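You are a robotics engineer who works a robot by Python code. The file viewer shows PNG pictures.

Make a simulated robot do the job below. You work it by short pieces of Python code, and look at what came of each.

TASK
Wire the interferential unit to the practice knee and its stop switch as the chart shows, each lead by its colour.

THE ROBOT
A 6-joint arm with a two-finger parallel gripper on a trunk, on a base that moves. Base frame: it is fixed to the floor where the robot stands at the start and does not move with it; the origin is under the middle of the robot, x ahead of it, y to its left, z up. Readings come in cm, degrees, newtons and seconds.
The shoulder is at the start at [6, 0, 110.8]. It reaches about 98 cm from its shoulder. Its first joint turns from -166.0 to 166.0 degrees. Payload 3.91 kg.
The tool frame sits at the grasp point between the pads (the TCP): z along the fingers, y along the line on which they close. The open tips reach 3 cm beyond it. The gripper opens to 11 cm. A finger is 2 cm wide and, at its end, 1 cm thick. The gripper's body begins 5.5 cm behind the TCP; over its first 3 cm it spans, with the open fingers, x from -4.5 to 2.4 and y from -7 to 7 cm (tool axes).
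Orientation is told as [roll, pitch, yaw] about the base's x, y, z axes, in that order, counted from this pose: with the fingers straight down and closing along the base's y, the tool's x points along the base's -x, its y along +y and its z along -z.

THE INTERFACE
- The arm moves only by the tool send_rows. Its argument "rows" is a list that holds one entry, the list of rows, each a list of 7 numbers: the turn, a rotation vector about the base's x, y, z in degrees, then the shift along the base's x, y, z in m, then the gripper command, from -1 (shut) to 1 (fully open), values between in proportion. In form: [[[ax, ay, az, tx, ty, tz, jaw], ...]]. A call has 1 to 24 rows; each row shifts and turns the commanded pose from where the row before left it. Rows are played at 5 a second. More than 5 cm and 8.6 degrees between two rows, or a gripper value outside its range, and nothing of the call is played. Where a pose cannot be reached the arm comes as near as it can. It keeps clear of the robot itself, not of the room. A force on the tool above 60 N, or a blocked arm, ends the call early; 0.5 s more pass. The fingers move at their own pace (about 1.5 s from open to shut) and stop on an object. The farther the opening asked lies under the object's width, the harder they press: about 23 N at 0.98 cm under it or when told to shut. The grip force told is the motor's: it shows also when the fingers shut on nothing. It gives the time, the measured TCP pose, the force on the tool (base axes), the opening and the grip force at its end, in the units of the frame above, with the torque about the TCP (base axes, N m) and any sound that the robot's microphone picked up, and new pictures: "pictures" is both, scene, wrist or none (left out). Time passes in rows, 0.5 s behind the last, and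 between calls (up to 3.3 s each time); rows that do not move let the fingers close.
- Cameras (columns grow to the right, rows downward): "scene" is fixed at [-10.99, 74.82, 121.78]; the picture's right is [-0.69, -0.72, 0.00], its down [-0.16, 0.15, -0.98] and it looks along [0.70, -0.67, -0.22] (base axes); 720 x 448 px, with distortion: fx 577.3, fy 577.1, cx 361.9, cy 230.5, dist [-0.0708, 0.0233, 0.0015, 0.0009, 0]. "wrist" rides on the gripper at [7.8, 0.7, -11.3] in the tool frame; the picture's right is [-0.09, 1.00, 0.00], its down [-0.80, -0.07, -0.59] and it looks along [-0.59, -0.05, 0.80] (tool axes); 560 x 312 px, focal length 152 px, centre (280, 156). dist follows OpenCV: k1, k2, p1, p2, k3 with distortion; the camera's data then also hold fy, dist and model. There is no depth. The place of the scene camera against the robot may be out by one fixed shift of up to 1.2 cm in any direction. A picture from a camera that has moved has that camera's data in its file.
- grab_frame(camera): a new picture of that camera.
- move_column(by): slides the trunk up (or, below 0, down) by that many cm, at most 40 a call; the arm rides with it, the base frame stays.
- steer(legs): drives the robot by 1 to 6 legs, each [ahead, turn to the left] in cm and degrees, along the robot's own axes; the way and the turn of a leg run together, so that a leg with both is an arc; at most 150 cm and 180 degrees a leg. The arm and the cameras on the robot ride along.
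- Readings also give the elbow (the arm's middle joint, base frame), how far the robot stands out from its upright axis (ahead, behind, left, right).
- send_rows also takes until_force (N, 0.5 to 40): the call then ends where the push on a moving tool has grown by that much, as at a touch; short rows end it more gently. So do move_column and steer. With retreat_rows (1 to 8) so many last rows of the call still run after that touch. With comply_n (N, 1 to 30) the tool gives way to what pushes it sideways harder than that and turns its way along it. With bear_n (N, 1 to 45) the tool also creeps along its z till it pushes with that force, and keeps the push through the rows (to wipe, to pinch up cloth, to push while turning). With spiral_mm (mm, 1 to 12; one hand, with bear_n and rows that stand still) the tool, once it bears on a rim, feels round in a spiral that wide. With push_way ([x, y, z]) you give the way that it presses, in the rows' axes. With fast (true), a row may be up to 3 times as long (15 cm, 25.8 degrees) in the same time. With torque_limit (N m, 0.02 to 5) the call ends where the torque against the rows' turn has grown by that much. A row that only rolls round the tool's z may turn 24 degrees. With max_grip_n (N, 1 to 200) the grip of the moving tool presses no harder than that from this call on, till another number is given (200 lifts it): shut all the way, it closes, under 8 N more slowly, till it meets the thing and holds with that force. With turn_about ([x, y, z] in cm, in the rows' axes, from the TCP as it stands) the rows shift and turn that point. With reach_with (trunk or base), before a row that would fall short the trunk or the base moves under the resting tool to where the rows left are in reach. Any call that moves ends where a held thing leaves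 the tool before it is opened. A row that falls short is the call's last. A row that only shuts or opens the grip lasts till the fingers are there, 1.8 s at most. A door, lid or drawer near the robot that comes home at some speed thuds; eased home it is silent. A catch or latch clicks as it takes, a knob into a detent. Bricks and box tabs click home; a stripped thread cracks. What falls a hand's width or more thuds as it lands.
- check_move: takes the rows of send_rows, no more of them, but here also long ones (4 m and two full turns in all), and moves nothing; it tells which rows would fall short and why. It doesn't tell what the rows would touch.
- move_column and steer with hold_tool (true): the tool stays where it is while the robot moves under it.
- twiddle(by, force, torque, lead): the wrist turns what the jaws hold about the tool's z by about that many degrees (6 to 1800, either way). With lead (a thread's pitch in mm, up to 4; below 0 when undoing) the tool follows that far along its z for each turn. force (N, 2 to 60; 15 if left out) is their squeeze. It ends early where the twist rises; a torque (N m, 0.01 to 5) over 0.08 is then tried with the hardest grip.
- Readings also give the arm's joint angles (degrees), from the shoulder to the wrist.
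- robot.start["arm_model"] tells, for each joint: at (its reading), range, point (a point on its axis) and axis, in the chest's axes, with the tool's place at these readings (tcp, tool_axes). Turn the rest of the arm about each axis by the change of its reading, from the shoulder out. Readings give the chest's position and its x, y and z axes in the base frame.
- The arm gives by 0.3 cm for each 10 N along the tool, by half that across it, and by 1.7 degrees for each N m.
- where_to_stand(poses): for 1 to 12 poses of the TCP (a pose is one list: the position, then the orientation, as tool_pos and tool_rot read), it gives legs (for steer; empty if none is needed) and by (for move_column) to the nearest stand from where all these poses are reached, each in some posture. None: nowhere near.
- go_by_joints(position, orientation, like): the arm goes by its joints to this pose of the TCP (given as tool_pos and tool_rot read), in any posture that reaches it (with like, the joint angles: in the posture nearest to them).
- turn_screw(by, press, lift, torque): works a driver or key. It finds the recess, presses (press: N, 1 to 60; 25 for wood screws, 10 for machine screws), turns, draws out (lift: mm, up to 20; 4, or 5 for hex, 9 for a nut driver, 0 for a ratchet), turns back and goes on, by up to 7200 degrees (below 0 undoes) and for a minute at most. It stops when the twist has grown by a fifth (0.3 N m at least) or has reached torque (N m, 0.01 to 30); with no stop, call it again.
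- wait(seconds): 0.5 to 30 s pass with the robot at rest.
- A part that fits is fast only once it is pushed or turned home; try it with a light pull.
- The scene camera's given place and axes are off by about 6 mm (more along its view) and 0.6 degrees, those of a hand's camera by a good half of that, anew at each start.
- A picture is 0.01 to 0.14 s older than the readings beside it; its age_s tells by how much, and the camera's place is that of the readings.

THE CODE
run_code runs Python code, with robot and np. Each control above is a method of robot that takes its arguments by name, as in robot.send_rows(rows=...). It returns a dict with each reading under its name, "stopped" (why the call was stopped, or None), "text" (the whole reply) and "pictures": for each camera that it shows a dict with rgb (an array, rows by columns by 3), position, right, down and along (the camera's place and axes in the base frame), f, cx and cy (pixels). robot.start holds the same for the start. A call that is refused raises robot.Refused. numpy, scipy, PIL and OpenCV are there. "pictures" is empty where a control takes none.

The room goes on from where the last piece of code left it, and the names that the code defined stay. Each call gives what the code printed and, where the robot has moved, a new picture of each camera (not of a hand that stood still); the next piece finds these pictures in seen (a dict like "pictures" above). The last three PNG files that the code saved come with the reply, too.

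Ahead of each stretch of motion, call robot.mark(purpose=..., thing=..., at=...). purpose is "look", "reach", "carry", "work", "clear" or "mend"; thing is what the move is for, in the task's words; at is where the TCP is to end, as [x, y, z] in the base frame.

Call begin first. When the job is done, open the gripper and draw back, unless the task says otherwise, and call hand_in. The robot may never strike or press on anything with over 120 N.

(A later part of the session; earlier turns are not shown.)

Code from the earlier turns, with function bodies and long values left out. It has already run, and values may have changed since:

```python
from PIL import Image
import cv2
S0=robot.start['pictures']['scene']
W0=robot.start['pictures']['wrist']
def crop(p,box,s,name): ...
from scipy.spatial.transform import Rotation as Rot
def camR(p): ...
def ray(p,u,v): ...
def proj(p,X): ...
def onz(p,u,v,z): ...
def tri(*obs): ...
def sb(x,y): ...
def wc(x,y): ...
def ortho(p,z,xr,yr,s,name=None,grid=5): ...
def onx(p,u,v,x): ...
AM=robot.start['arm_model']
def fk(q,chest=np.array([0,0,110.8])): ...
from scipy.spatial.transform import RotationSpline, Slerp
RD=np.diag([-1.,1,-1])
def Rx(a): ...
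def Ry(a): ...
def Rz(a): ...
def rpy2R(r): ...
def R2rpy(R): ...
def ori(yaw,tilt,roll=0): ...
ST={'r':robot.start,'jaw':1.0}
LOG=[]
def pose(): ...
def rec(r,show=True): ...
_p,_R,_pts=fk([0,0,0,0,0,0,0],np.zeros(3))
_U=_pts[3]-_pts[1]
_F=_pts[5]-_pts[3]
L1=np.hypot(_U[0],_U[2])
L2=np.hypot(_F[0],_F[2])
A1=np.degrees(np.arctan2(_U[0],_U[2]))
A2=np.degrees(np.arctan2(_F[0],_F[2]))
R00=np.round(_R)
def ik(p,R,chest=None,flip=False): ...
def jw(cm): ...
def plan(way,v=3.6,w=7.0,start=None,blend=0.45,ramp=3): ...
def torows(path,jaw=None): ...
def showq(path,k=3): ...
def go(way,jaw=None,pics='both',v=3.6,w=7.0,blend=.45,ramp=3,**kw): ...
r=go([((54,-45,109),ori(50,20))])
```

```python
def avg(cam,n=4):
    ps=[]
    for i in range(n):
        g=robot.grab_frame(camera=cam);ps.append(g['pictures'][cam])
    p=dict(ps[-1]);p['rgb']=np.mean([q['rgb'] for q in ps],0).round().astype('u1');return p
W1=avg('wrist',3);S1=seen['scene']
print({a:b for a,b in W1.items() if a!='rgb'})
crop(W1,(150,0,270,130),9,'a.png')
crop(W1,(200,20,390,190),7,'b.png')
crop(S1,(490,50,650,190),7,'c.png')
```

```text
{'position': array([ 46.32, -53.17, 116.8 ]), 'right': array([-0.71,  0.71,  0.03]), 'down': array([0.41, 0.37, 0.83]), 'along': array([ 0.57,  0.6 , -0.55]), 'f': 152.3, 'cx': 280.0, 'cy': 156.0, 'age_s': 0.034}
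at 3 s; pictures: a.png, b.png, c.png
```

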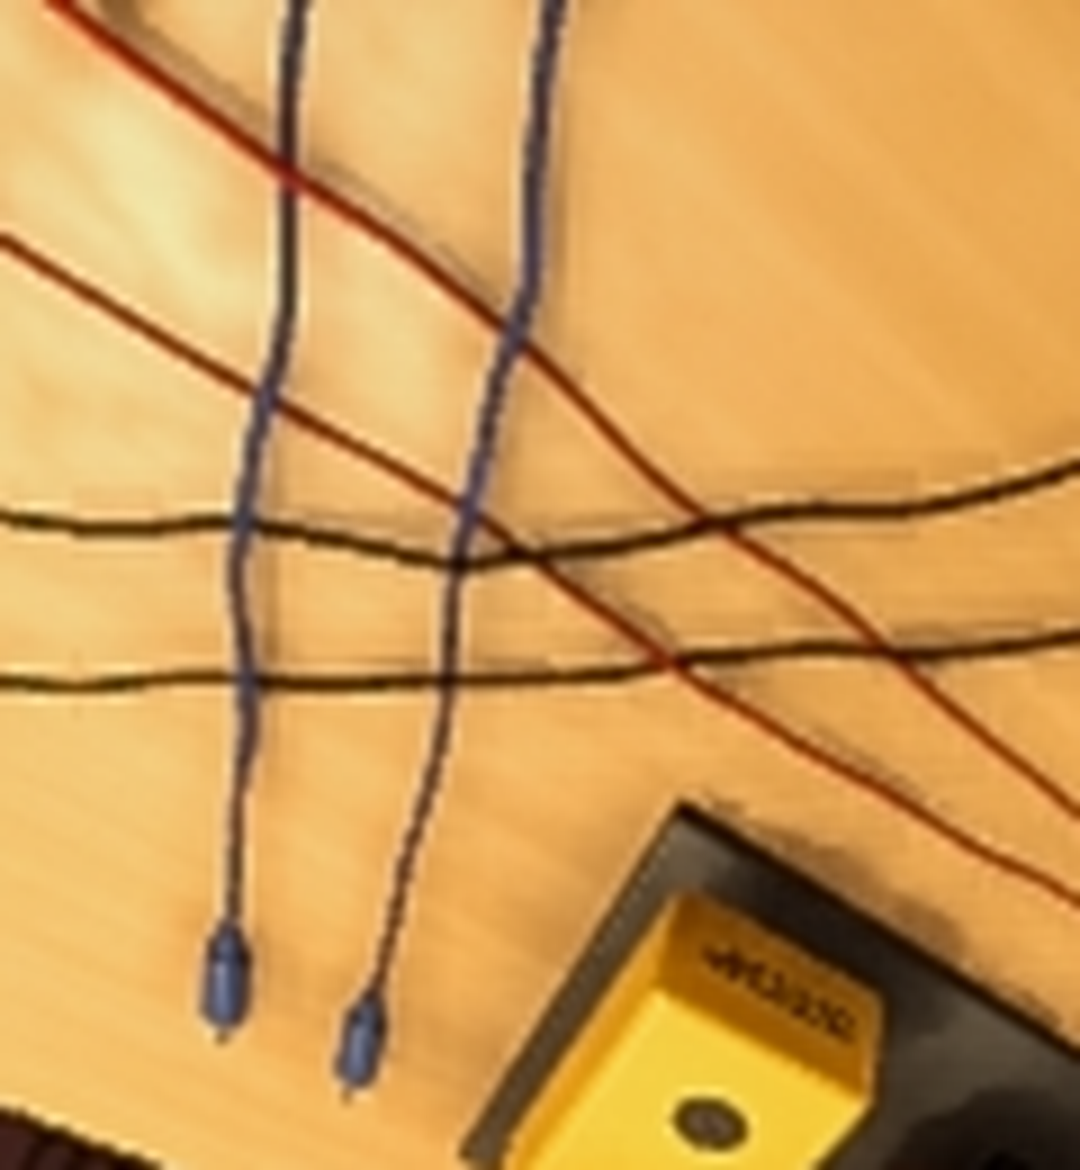

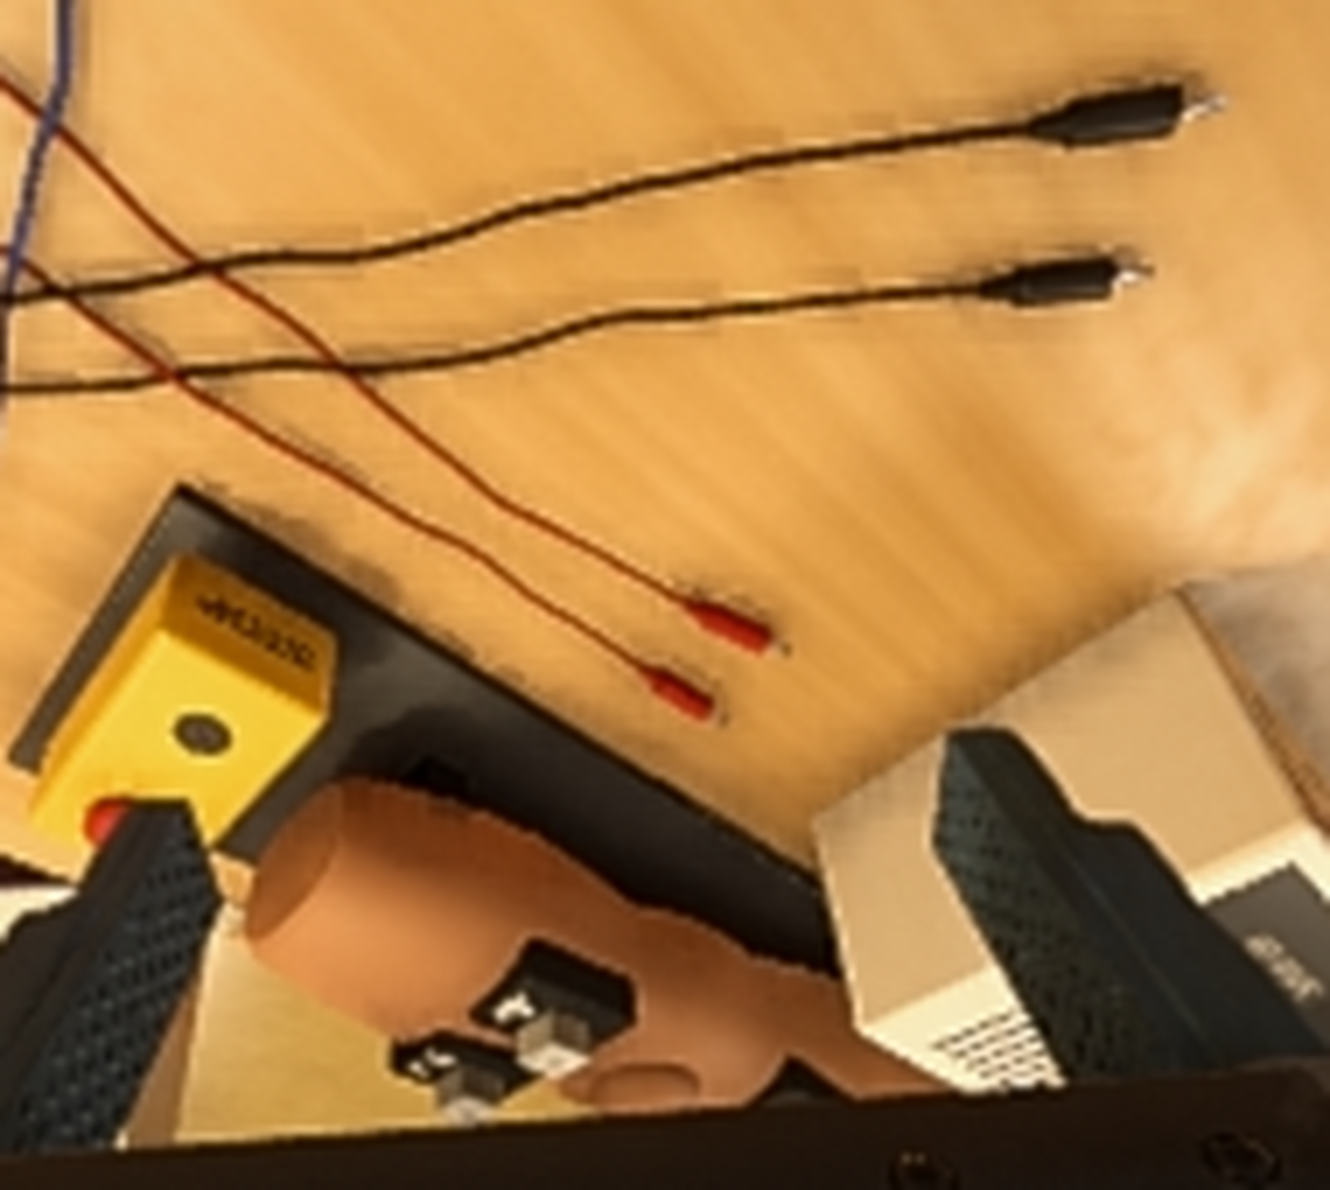

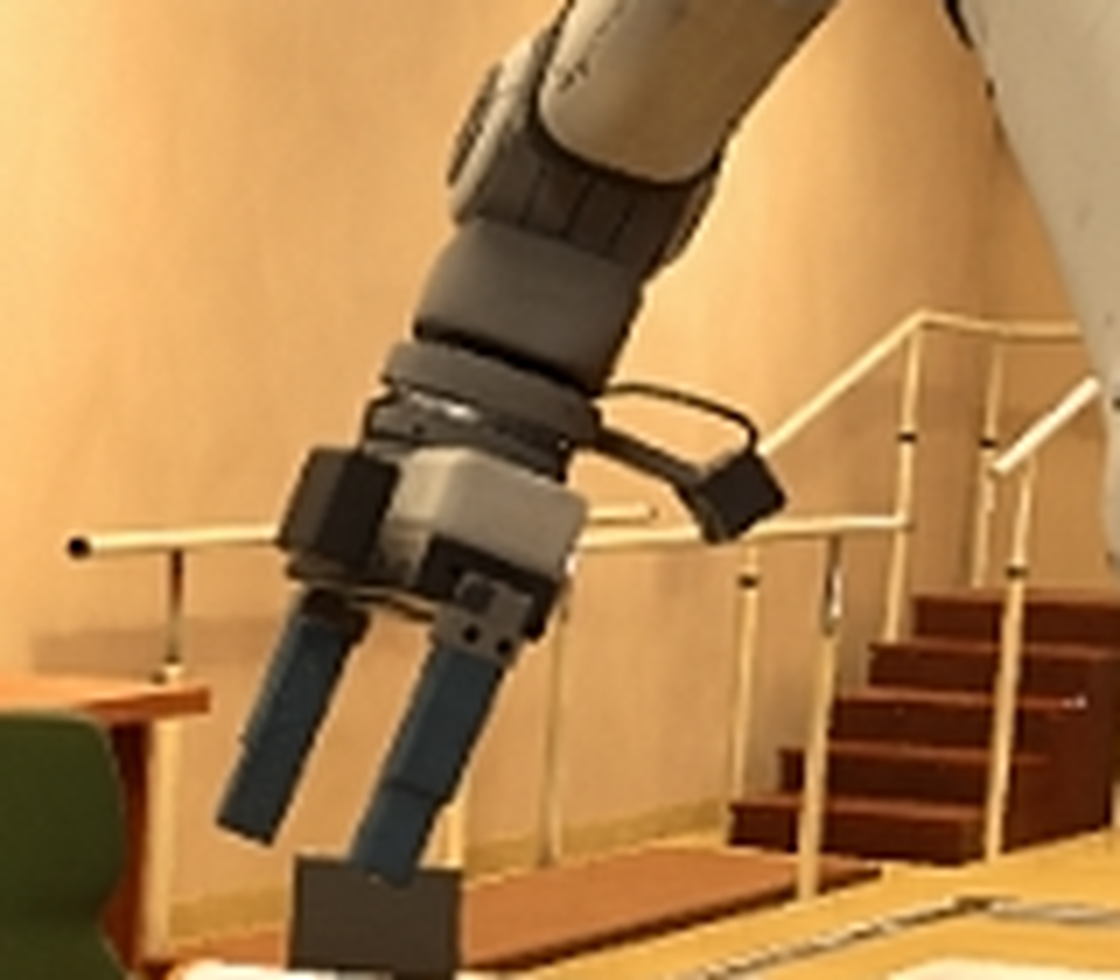

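```python
from scipy.optimize import least_squares
PIC={'S':S0,'w0':W0,'w1':W1}; RDG={'w0':robot.start,'w1':LOG[0]}
for k in RDG:
    r=RDG[k];R=rpy2R(r['tool_rot']);print(R.T@(PIC[k]['position']-r['tool_pos']),Rot.from_matrix(R.T@camR(PIC[k])).as_rotvec(degrees=True))
    p,R2,_=fk(r['joint angles'],np.array(r['chest position']));print(p,R2rpy(R2),r['tool_pos'],r['tool_rot'],r['chest position'])
OBS=[]
def ob(pic,box,s,**pts):
    for n,(x,y) in pts.items():
        OBS[:]=[o for o in OBS if not(o[0]==pic and o[1]==n)]
        OBS.append((pic,n,box[0]+x/s,box[1]+y/s))
ob('S',(270,190),4,Ap=(503,549),Am=(599,507),Bp=(687,468),Bm=(766,432),St=(839,400))
ob('S',(400,220),6,bk1=(792,440),bk2=(910,438))
ob('S',(60,290),5,or1=(262,232),or2=(370,197),gr1=(540,152),gr2=(628,119))
ob('S',(280,195),7,k1=(437,204),k3=(579,232),k2=(784,127),k4=(926,147),sw=(1220,293))
ob('w0',(190,60),4,Ap=(983,339),Am=(908,347),Bp=(835,356),Bm=(762,365),bk1=(488,347),bk2=(459,323),or1=(1043,551),or2=(1007,555),gr1=(957,558),gr2=(921,564))
ob('w1',(200,20),7,bk1=(1066,280),bk2=(1128,115),sw=(202,733),k4=(556,1056),k2=(466,1108))
KNOWN=[]  # (pic, world xyz, u, v)
def toolpt(r,x): return np.array(r['tool_pos'])+rpy2R(r['tool_rot'])@np.array(x,float)
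KNOWN+= [('S',toolpt(LOG[0],(0,-5.7,3)),490+245/7,50+835/7),('S',toolpt(LOG[0],(0,6.3,3)),490+381/7,50+880/7)]
CAL={'w':np.zeros(6),'S':np.zeros(6)};PT={}
def adj(p,d):
    q=dict(p);R=camR(p);q['position']=np.array(p['position'])+R@d[:3];R=R@Rot.from_rotvec(d[3:],degrees=True).as_matrix()
    q['right'],q['down'],q['along']=R.T;return q
def cal(p): return adj(p,CAL['S' if 'dist' in p else 'w'])
EXTRA=[]
def BA(verbose=True):
    names=sorted({o[1] for o in OBS if sum(q[1]==o[1] for q in OBS)>1});wp=sorted({o[0] for o in OBS}-{'S'})
    X0=[PT.get(n,tri(*[(PIC[o[0]],o[2],o[3]) for o in OBS if o[1]==n])[0]) for n in names]
    x0=np.r_[CAL['w'],CAL['S'],np.zeros(6*len(wp)),np.ravel(X0)];k=12+6*len(wp)
    oo=[o for o in OBS if o[1] in names]
    def f(x):
        cams={'S':adj(S0,x[6:12])}
        for i,w in enumerate(wp): cams[w]=adj(PIC[w],x[:6]+x[12+6*i:18+6*i])
        P=dict(zip(names,x[k:].reshape(-1,3)));res=np.zeros((len(oo),2))
        for c in cams:
            ii=[i for i,o in enumerate(oo) if o[0]==c]
            if ii: res[ii]=proj(cams[c],[P[oo[i][1]] for i in ii])-np.array([oo[i][2:] for i in ii])
        e=[(proj(cams['S'] if c=='S' else adj(PIC[c],x[:6]),X)-[u,v])/.8 for c,X,u,v in KNOWN]
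        ex=[np.ravel(g(P)) for g in EXTRA]
        return np.r_[res.ravel()/.35,np.ravel(e),x[:3]/.25,x[3:6]/.3,x[6:9]/.9,x[9:12]/.5,(x[12:k].reshape(-1,6)/[.04,.04,.04,.1,.1,.1]).ravel(),np.concatenate(ex) if ex else []]
    s=least_squares(f,x0);x=s.x;CAL['w']=x[:6];CAL['S']=x[6:12];PT.update(zip(names,x[k:].reshape(-1,3)))
    sd=np.sqrt(np.diag(np.linalg.inv(s.jac.T@s.jac)))
    print('cost',s.cost,'w',x[:6],sd[:6],'S',x[6:12])
    for i,n in enumerate(names):
        if verbose is True or n in verbose: print(n,PT[n],sd[k+3*i:k+3*i+3])
    rs=s.fun[:2*len(oo)].reshape(-1,2)*.35
    print('big',[(o[0],o[1],r_) for o,r_ in zip(oo,rs) if np.abs(r_).max()>.6],'known',s.fun[2*len(oo):2*len(oo)+2*len(KNOWN)]*.8)
BA()
ortho(cal(W1),81.6,(35,95),(-78,-10),16,'a.png',5)
def overlay(p,pts,box,s,name,lines=()):
    im=np.array(Image.fromarray(p['rgb']).crop(box).resize((int((box[2]-box[0])*s),int((box[3]-box[1])*s)),Image.BICUBIC))
    q=cal(p)
    for X in pts:
        u=(proj(q,X)-box[:2])*s;cv2.drawMarker(im,(int(u[0]),int(u[1])),(0,255,255),cv2.MARKER_CROSS,11,1)
    for L in lines:
        u=(proj(q,L)-box[:2])*s;cv2.polylines(im,[u.round().astype(np.int32)],False,(0,255,255),1)
    Image.fromarray(im).save(name)
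fl=[[toolpt(LOG[0],(x,y,z)) for x,z in((1,-5),(1,3),(-1,3),(-1,-5))] for y in (5.5,-5.5)]
overlay(W1,[],(170,110,400,200),6,'b.png',fl)
```

```text
[  7.92   0.64 -11.23] [-27.58 -30.13  91.66]
[ 20.16 -40.54 121.11] [ 0.01  0.01 -0.  ] [20.03, -40.72, 121.01] [-0.1, -0.1, 0.1] [0.08, 0.12, 110.87]
[  7.9    0.64 -11.2 ] [-27.63 -30.14  91.54]
[ 54.14 -44.81 109.08] [  0.25 -19.95  49.72] [54.03, -44.97, 108.96] [0.2, -19.9, 49.8] [0.11, 0.1, 110.87]
cost 3.616251115689914 w [ 0.03 -0.04 -0.01 -0.18  0.08  0.12] [0.22 0.17 0.18 0.22 0.21 0.19] S [ 0.25  0.13 -0.2   0.    0.53 -0.11]
Am [45.89  5.66 87.14] [0.2  0.26 0.29]
Ap [45.59 11.83 87.13] [0.21 0.29 0.3 ]
Bm [46.58 -6.72 87.21] [0.19 0.22 0.26]
Bp [46.19 -0.51 87.19] [0.19 0.24 0.27]
bk1 [ 45.59 -30.45  82.68] [0.17 0.2  0.22]
bk2 [ 42.64 -33.36  82.76] [0.17 0.2  0.21]
gr1 [84.1  31.35 82.47] [0.43 0.39 0.45]
gr2 [85.04 27.31 82.44] [0.42 0.38 0.44]
k2 [ 80.05 -24.24  95.69] [0.27 0.24 0.23]
k4 [ 73.94 -24.58  95.76] [0.23 0.23 0.21]
or1 [83.75 41.78 82.42] [0.46 0.45 0.48]
or2 [84.31 37.71 82.4 ] [0.45 0.43 0.47]
sw [ 74.6  -41.8   88.02] [0.25 0.23 0.24]
big [] known [ 0.32  0.14 -0.01 -0.  ]
at 3 s; pictures: a.png, b.png
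```

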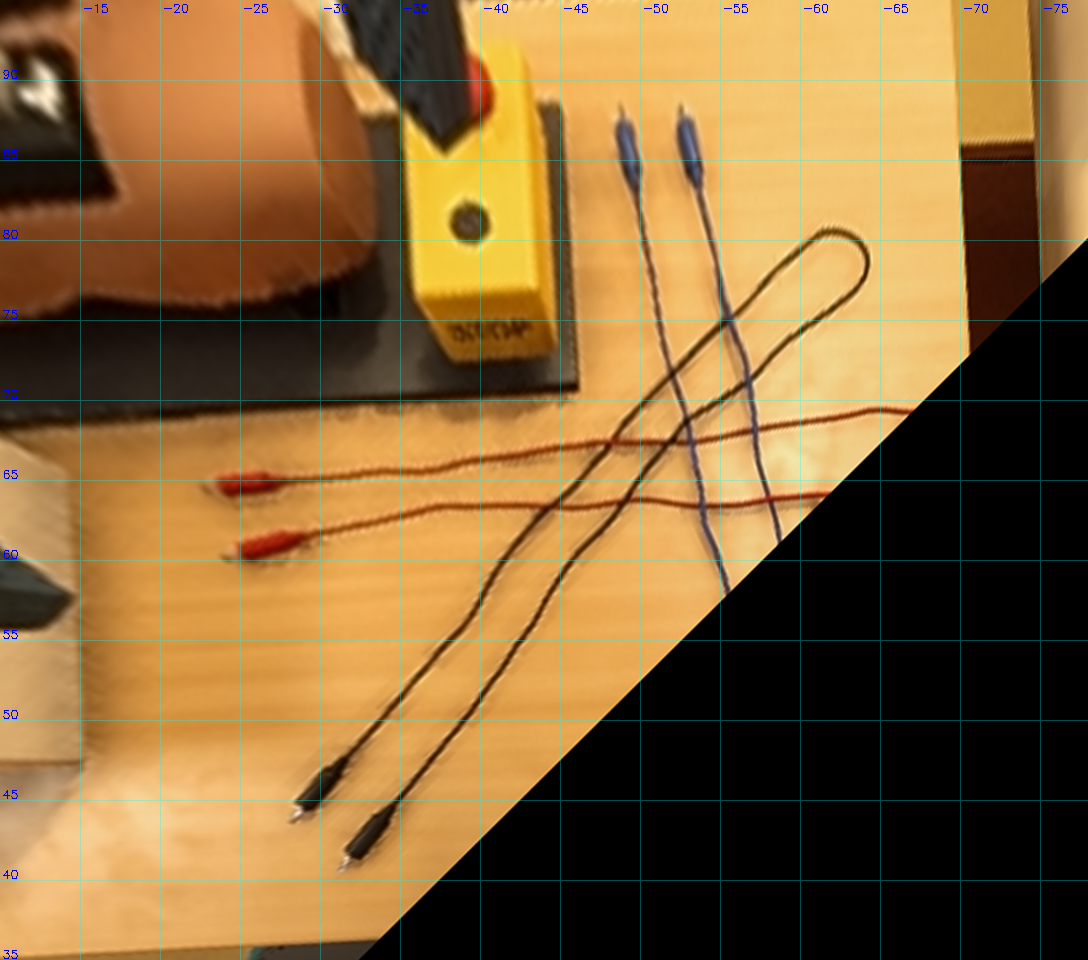

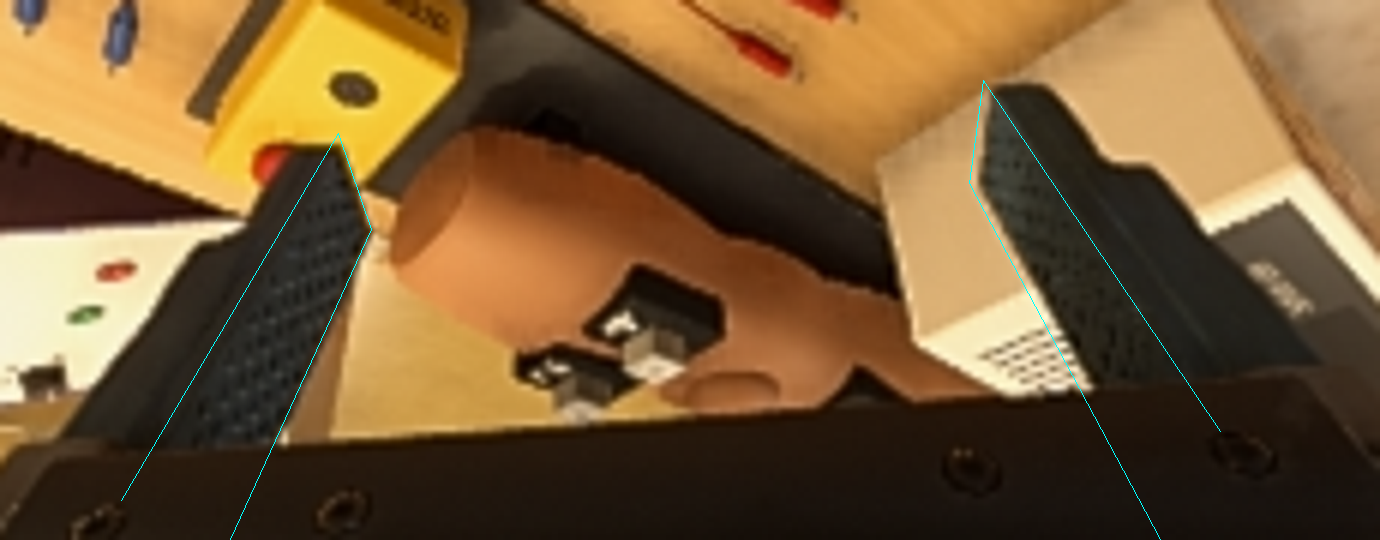

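```python
TZ=82.0;PR=0.65
def graspT(c,R,clear=0.15,back=0.0):
    """TCP so the lowest finger corner is `clear` over the table and the pad's contact with the plug axis is centred on c"""
    cs=[R@np.array([x,0,3.]) for x in (1,-1)];low=min(cs,key=lambda a:a[2])
    z=TZ+clear-low[2];h=TZ+PR-z
    poly=[R@np.array([x,0,zz]) for x,zz in((1,-3),(1,3),(-1,3),(-1,-3))];hit=[]
    for a,b in zip(poly[:-1],poly[1:]):
        if (a[2]-h)*(b[2]-h)<0: hit.append(a+(b-a)*(h-a[2])/(b[2]-a[2]))
    m=np.mean(hit,0);return np.array([c[0]-m[0],c[1]-m[1],z])
Rg=ori(124,13);G=graspT(PT['bk1'],Rg);print(G,ik(G,Rg))
way=[(G+[0,0,4.5],Rg)]
path=plan(way);showq(path)
print(robot.check_move(rows=[torows(plan(way+[(G,Rg)]),jw(3.2))])['text'])
```

```text
[ 45.93 -30.96  85.3 ] [  39.45   48.04    0.    100.29    5.27   44.24 -167.63]
0 [ 54.03 -44.97 108.96] [  49.   44.    0.   66.   20.   75. -105.]
3 [ 52.82 -42.88 106.1 ] [  48.   43.    0.   72.   19.   72. -116.]
6 [ 50.69 -39.19 101.06] [  46.   42.    0.   81.   16.   67. -134.]
9 [ 48.56 -35.5   96.02] [  44.   42.    0.   90.   11.   60. -150.]
12 [ 46.5  -31.94  91.14] [  40.   43.    0.   99.    6.   51. -164.]
14 [ 45.93 -30.96  89.8 ] [  39.   43.    0.  101.    5.   49. -167.]
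every row is in reach
at 3 s; pictures: scene, wrist
```

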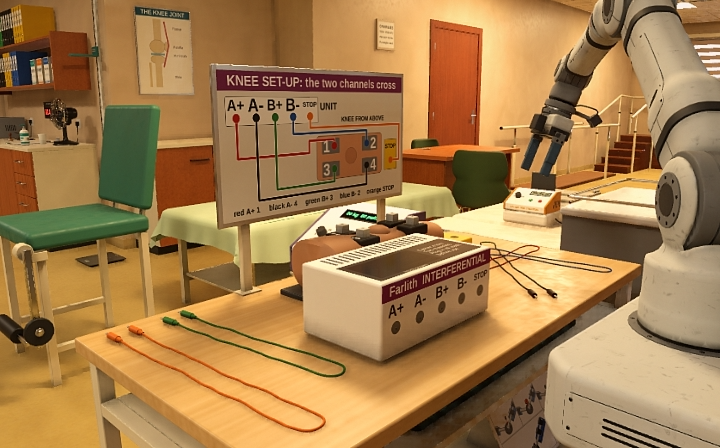

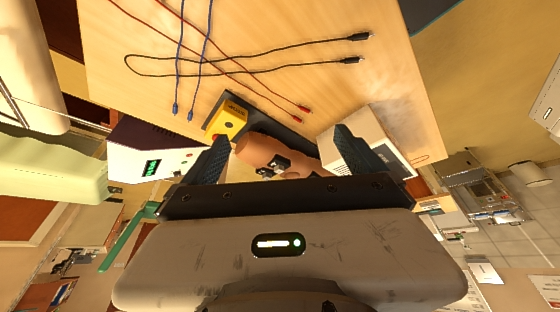

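```python
robot.mark(purpose='reach',thing='black lead',at=list(map(float,G)))
r=go(way,jaw=jw(3.4))
def keep(n=2):
    k='w%d'%(len(PIC)-1);PIC[k]=avg('wrist',n);RDG[k]=ST['r'];print(k);return PIC[k]
W=keep()
def fingers(r=None):
    r=r or ST['r'];h=r['opening']/2
    return [[toolpt(r,(x,y,z)) for x,z in((1,-1),(1,3),(-1,3),(-1,-1))] for y in (h,-h)]
overlay(W,[PT['bk1'],PT['bk2']],(210,60,350,170),9,'a.png',fingers())
crop(r['pictures']['scene'],(470,190,610,320),7,'b.png')
```

```text
#1 pos [45.93, -30.89, 89.95] rot [-0.2, -13.0, 124.2] F [1.0, 1.2, 0.1] M [-0.01, -0.01, -0.03] open 3.42 0.1 q [39.3, 42.8, 0.0, 101.0, 5.0, 48.7, -167.3] stop None
    joints allow a turn about the tool's z of: [340.0, 0.0]
w2
at 6 s; pictures: scene, wrist, a.png, b.png
```

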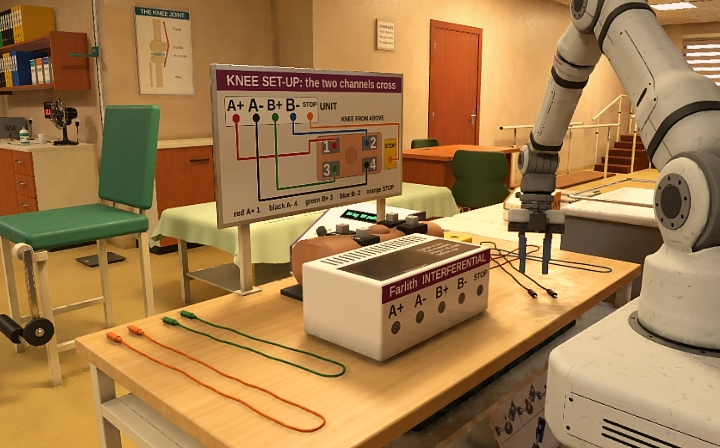

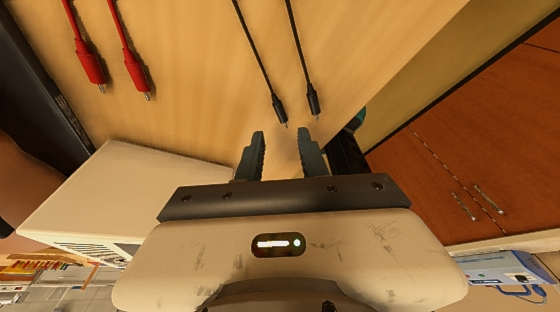

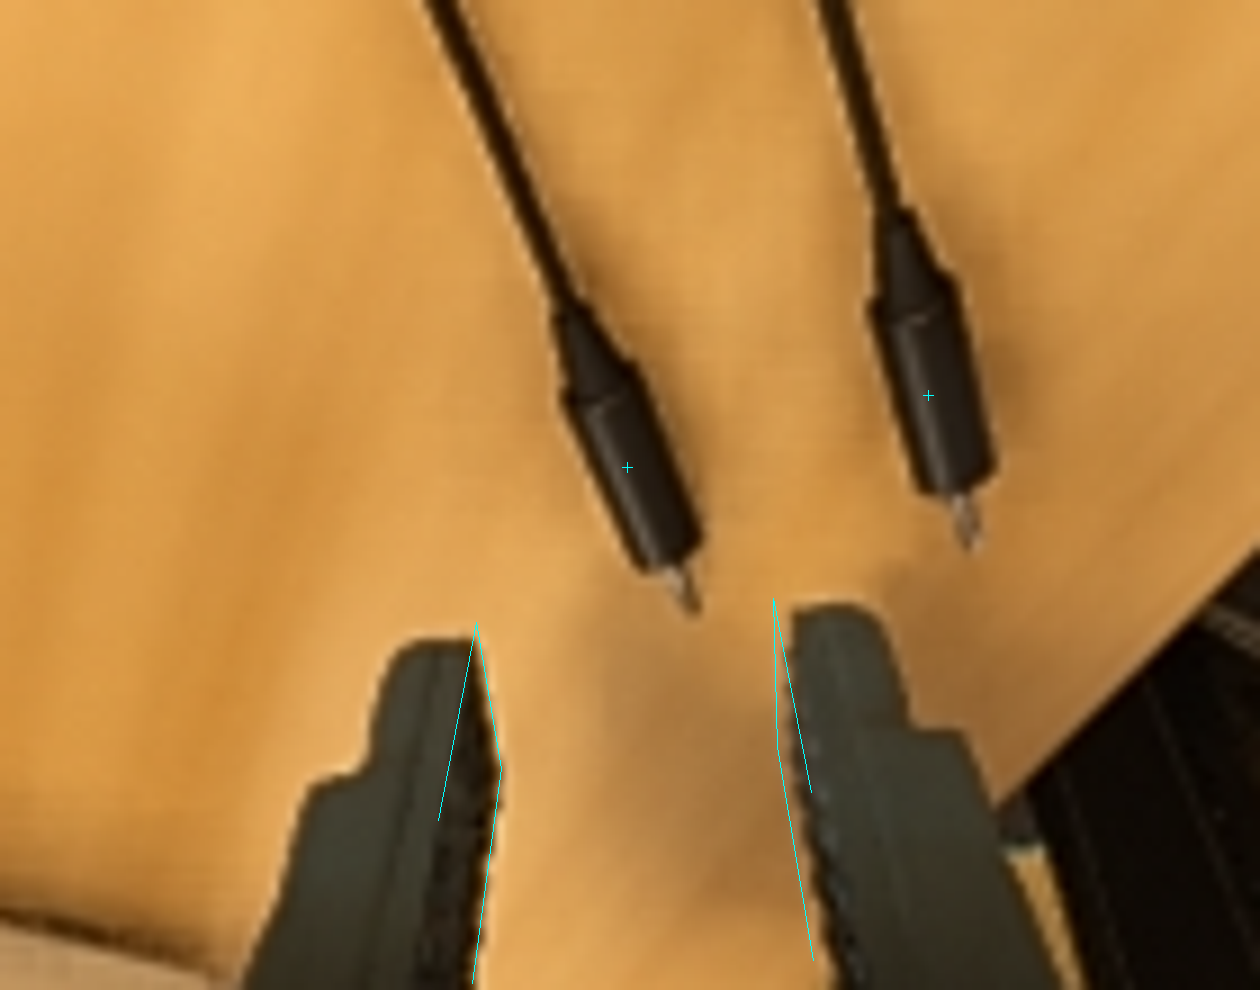

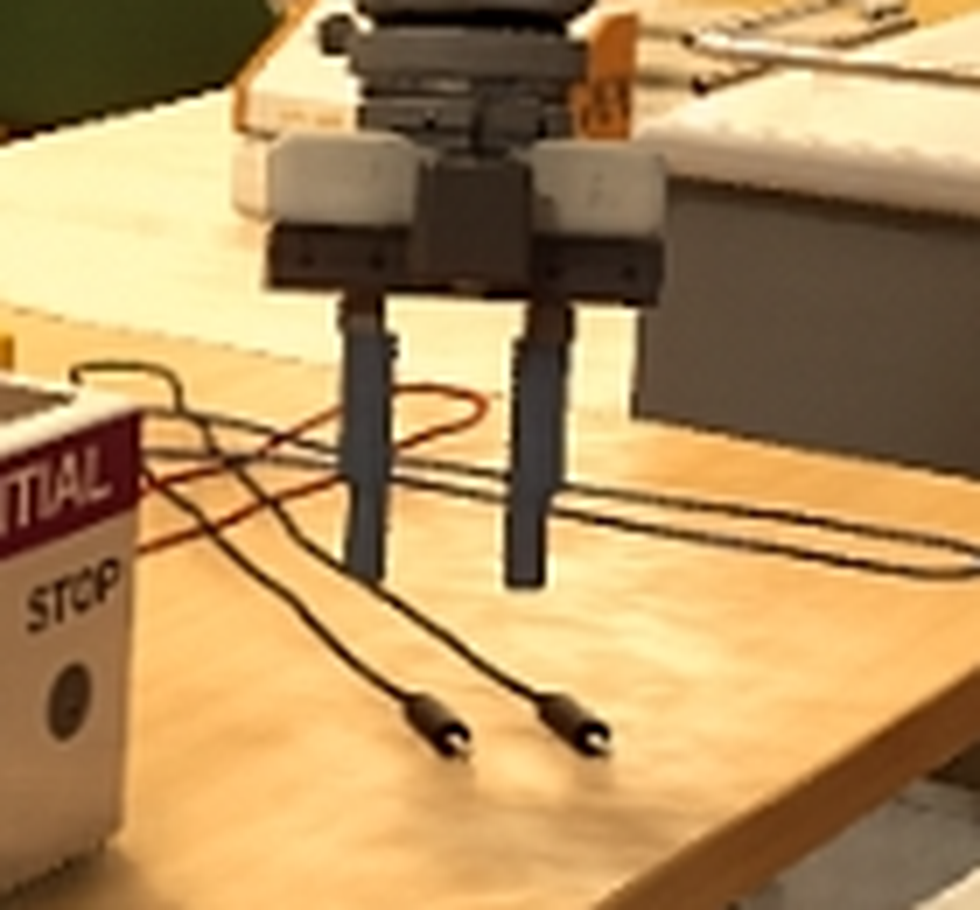

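```python
ob('w2',(210,60),9,bk1=(632,466),bk2=(932,384),bt1=(698,614),bt2=(975,550))
ob('w1',(200,20),7,bt1=(1153,270),bt2=(1227,101))
ob('S',(470,190),7,bk1=(437,724),bk2=(574,722))
KNOWN+=[('S',toolpt(LOG[1],(0,0,3)),470+444/7,190+586/7)]
def fingerprior(P): return []
KNOWN+=[('w2',toolpt(LOG[1],(0.9,0,3)),210+634/9,60+625/9)]*2
BA()
a=ortho(cal(PIC['w2']),82.7,(39,50),(-38,-26),60,None,1);b=ortho(cal(PIC['w2']),82.7,(57,68),(-33,-21),60,None,1)
Image.fromarray(np.hstack([a,b])).save('a.png')
a=ortho(cal(PIC['w1']),82.7,(39,50),(-38,-26),60,None,1);b=ortho(cal(PIC['w1']),82.7,(57,68),(-33,-21),60,None,1)
Image.fromarray(np.hstack([a,b])).save('b.png')
crop(PIC['w2'],(50,10,170,120),9,'c.png')
```

```text
cost 7.295928386201194 w [-0.06 -0.13 -0.03 -0.27  0.07  0.2 ] [0.08 0.08 0.14 0.18 0.18 0.17] S [0.28 0.11 0.04 0.04 0.53 0.03]
Am [45.99  5.6  87.17] [0.17 0.21 0.2 ]
Ap [45.69 11.76 87.18] [0.18 0.23 0.21]
Bm [46.68 -6.78 87.22] [0.15 0.17 0.17]
Bp [46.29 -0.57 87.21] [0.16 0.19 0.18]
bk1 [ 45.64 -30.51  82.66] [0.08 0.09 0.13]
bk2 [ 42.74 -33.47  82.68] [0.08 0.08 0.12]
bt1 [ 43.69 -29.06  83.11] [0.11 0.18 0.25]
bt2 [ 40.72 -31.87  82.98] [0.11 0.12 0.19]
gr1 [84.22 31.21 82.6 ] [0.38 0.33 0.32]
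gr2 [85.16 27.18 82.57] [0.38 0.32 0.31]
k2 [ 80.11 -24.33  95.73] [0.19 0.19 0.16]
k4 [ 74.01 -24.66  95.79] [0.16 0.17 0.15]
or1 [83.87 41.64 82.57] [0.41 0.37 0.34]
or2 [84.43 37.56 82.54] [0.4  0.36 0.33]
sw [ 74.66 -41.86  88.02] [0.17 0.15 0.18]
big [] known [ 0.36  0.    0.1  -0.18  0.28 -0.11 -0.21 -0.21 -0.21 -0.21]
at 6 s; pictures: a.png, b.png, c.png
```

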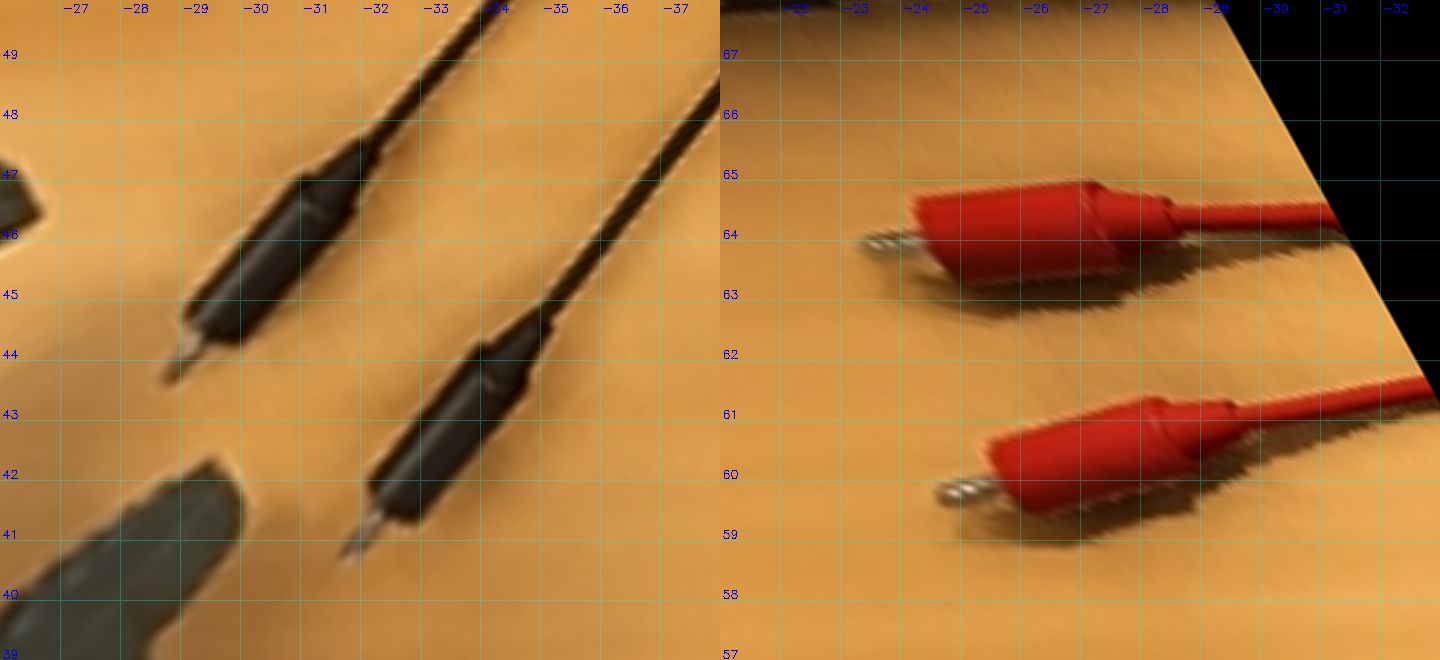

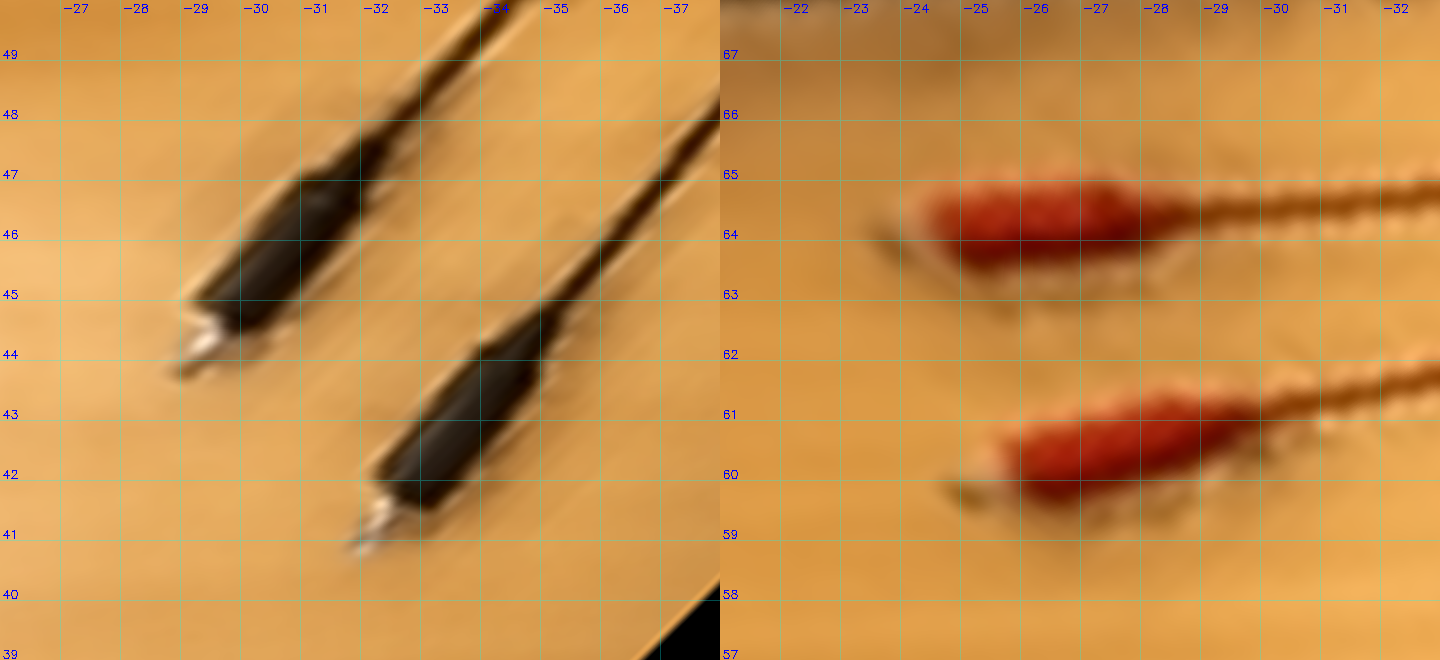

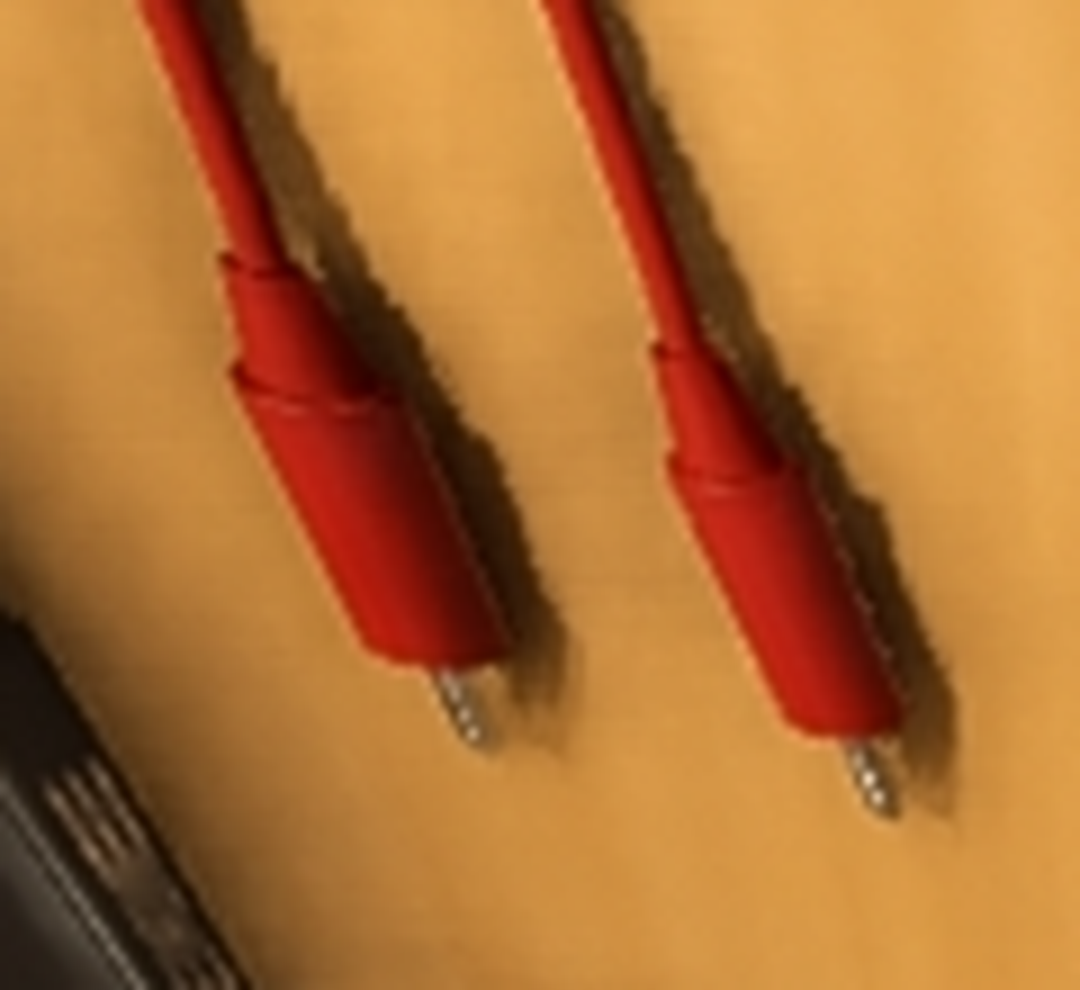

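```python
PR=0.6
Rg=ori(126,13);G=graspT([45.75,-30.6],Rg,clear=-0.15)
path=plan([(G+[0,0,.7],Rg)],v=.9,ramp=2)
path+=[(G+[0,0,.7-.1*(i+1)],Rg) for i in range(7)]
r=rec(robot.send_rows(rows=[torows(path)],until_force=2.5,pictures='both'))
print('lowest corner',toolpt(r,(1,0,3)))
W=keep()
overlay(W,[PT['bk1'],PT['bk2']],(210,80,350,190),9,'a.png',fingers())
crop(r['pictures']['scene'],(490,250,580,320),11,'b.png')
```

```text
#2 pos [46.21, -31.12, 85.09] rot [0.4, -13.1, 125.5] F [0.8, -0.8, 0.8] M [0.0, -0.04, 0.01] open 3.41 0.1 q [39.0, 48.4, 0.0, 99.5, 4.4, 44.8, -168.1] stop stopped in row 14: the force on the tool changed by as much as was asked; the commanded pose now lies on the row's line, as far along as the tool got
    joints allow a turn about the tool's z of: [340.0, 0.0] | stopped in row 14: the force on the tool changed by as much as was asked; the commanded pose now lies on the row's line, as far along as the tool got
lowest corner [ 46.36 -31.37  81.94]
w3
at 10 s; pictures: scene, wrist, a.png, b.png
```

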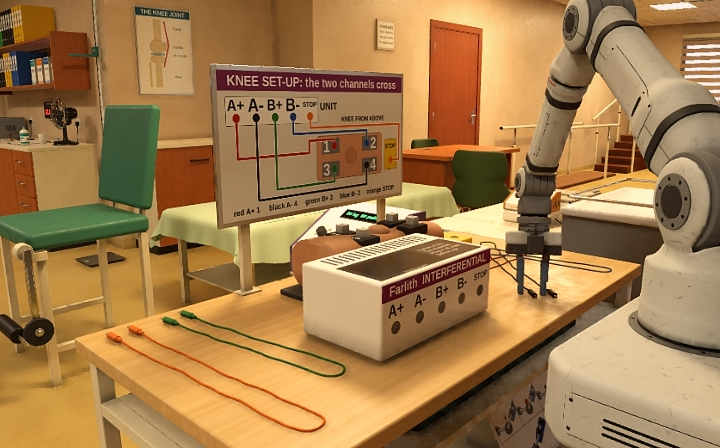

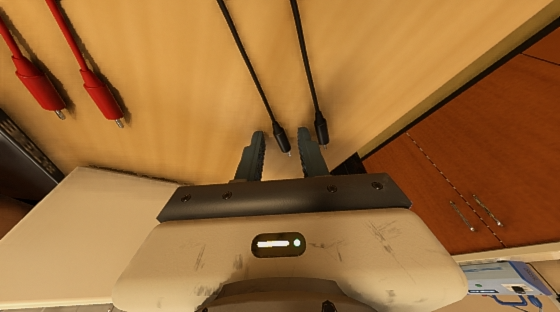

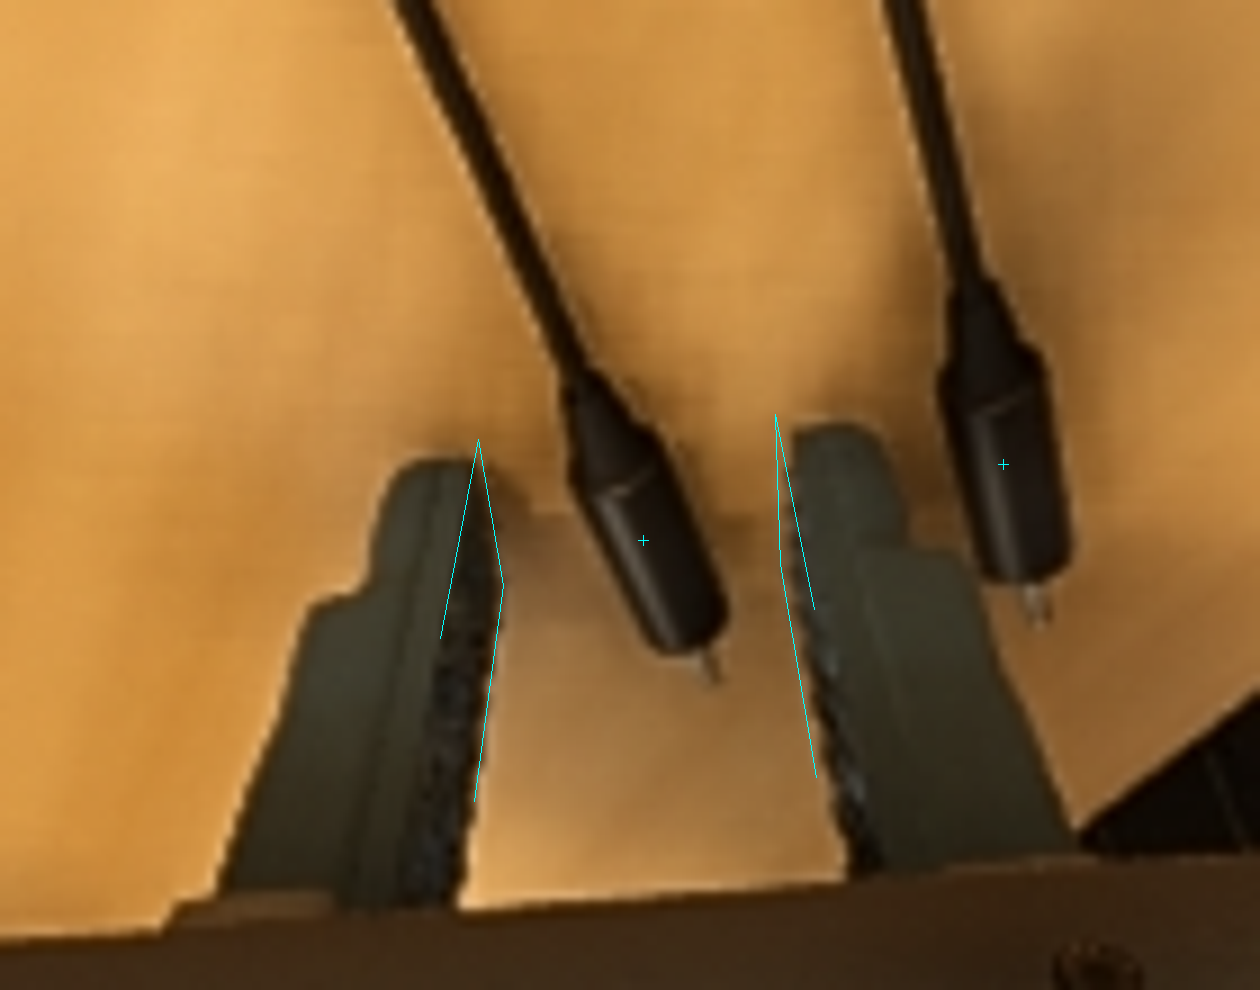

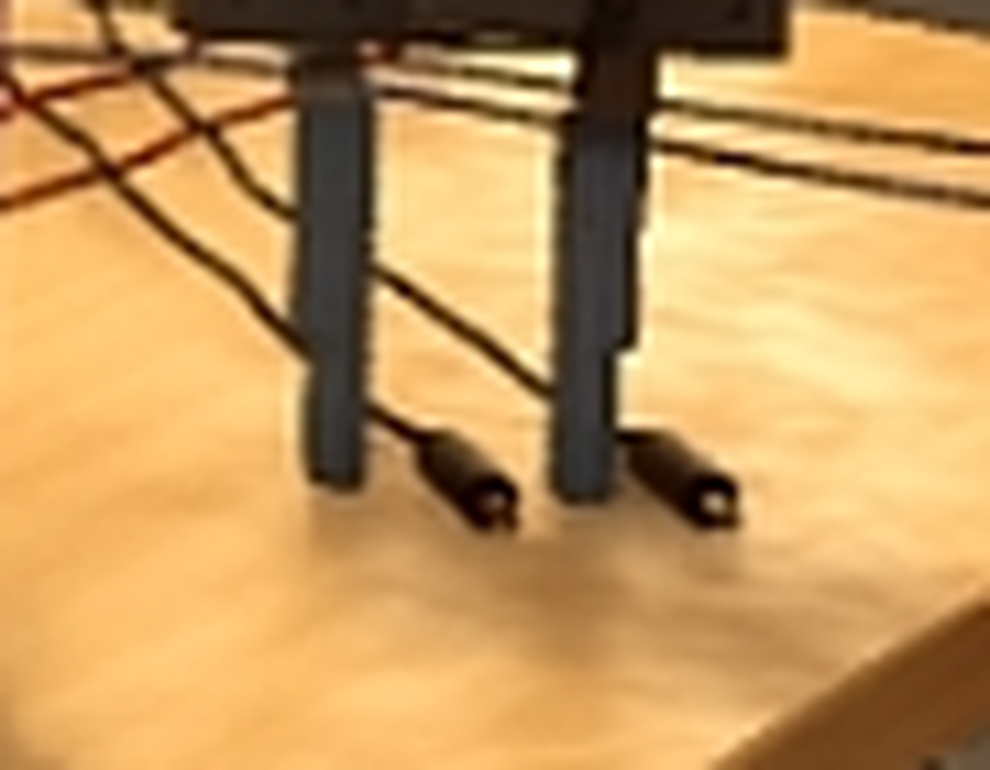

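```python
def close(dz=0.0):
    rows=[[0,0,0,0,0,dz/100,jw(2.2)],[0,0,0,0,0,0,-1],[0,0,0,0,0,0,-1]]
    r=rec(robot.send_rows(rows=[rows],pictures='both'));ST['jaw']=-1;return r
r=close(0.08)
W=keep()
BL=2.8;PL=1.4
def plugmodel(c,d):
    d=np.array(d,float);d/=np.linalg.norm(d);a=np.cross(d,[.3,.2,1]);a/=np.linalg.norm(a);b=np.cross(d,a);t=np.linspace(0,2*np.pi,25)[:,None]
    ring=lambda s,r_:c+d*s+r_*(np.cos(t)*a+np.sin(t)*b)
    return [ring(BL/2,PR),ring(-BL/2,PR),ring(-BL/2-1.1,.28),np.array([c+d*BL/2,c+d*(BL/2+PL)])]
def inhand(c,r=None):
    r=r or ST['r'];R=rpy2R(r['tool_rot']);ct=R.T@(np.array([c[0],c[1],82.68])-r['tool_pos']);ct[1]=0
    return ct
p,R=pose();H={'c':inhand([45.68,-30.53]),'d':R.T@Rz(125.5)@[1,0,0]};H['d'][1]=0;print(H)
def held(r=None):
    r=r or ST['r'];return plugmodel(toolpt(r,H['c']),rpy2R(r['tool_rot'])@H['d'])
overlay(W,[],(245,105,325,175),14,'a.png',held())
crop(W,(245,105,325,175),14,'c.png')
overlay(r['pictures']['scene'],[],(505,265,565,310),16,'b.png',held())
```

```text
#3 pos [46.2, -30.98, 85.16] rot [0.4, -13.1, 126.1] F [0.3, -0.3, 0.8] M [0.02, -0.01, 0.02] open 1.05 22.5 q [38.9, 48.3, 0.0, 99.6, 4.2, 44.9, -168.4] stop None
    mean force: [-0.23, -0.23, -0.01] | joints allow a turn about the tool's z of: [340.0, 0.0]
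w4
{'c': array([-0.09,  0.  ,  2.57]), 'd': array([-0.97,  0.  ,  0.23])}
at 11 s; pictures: scene, wrist, a.png, c.png, b.png
```

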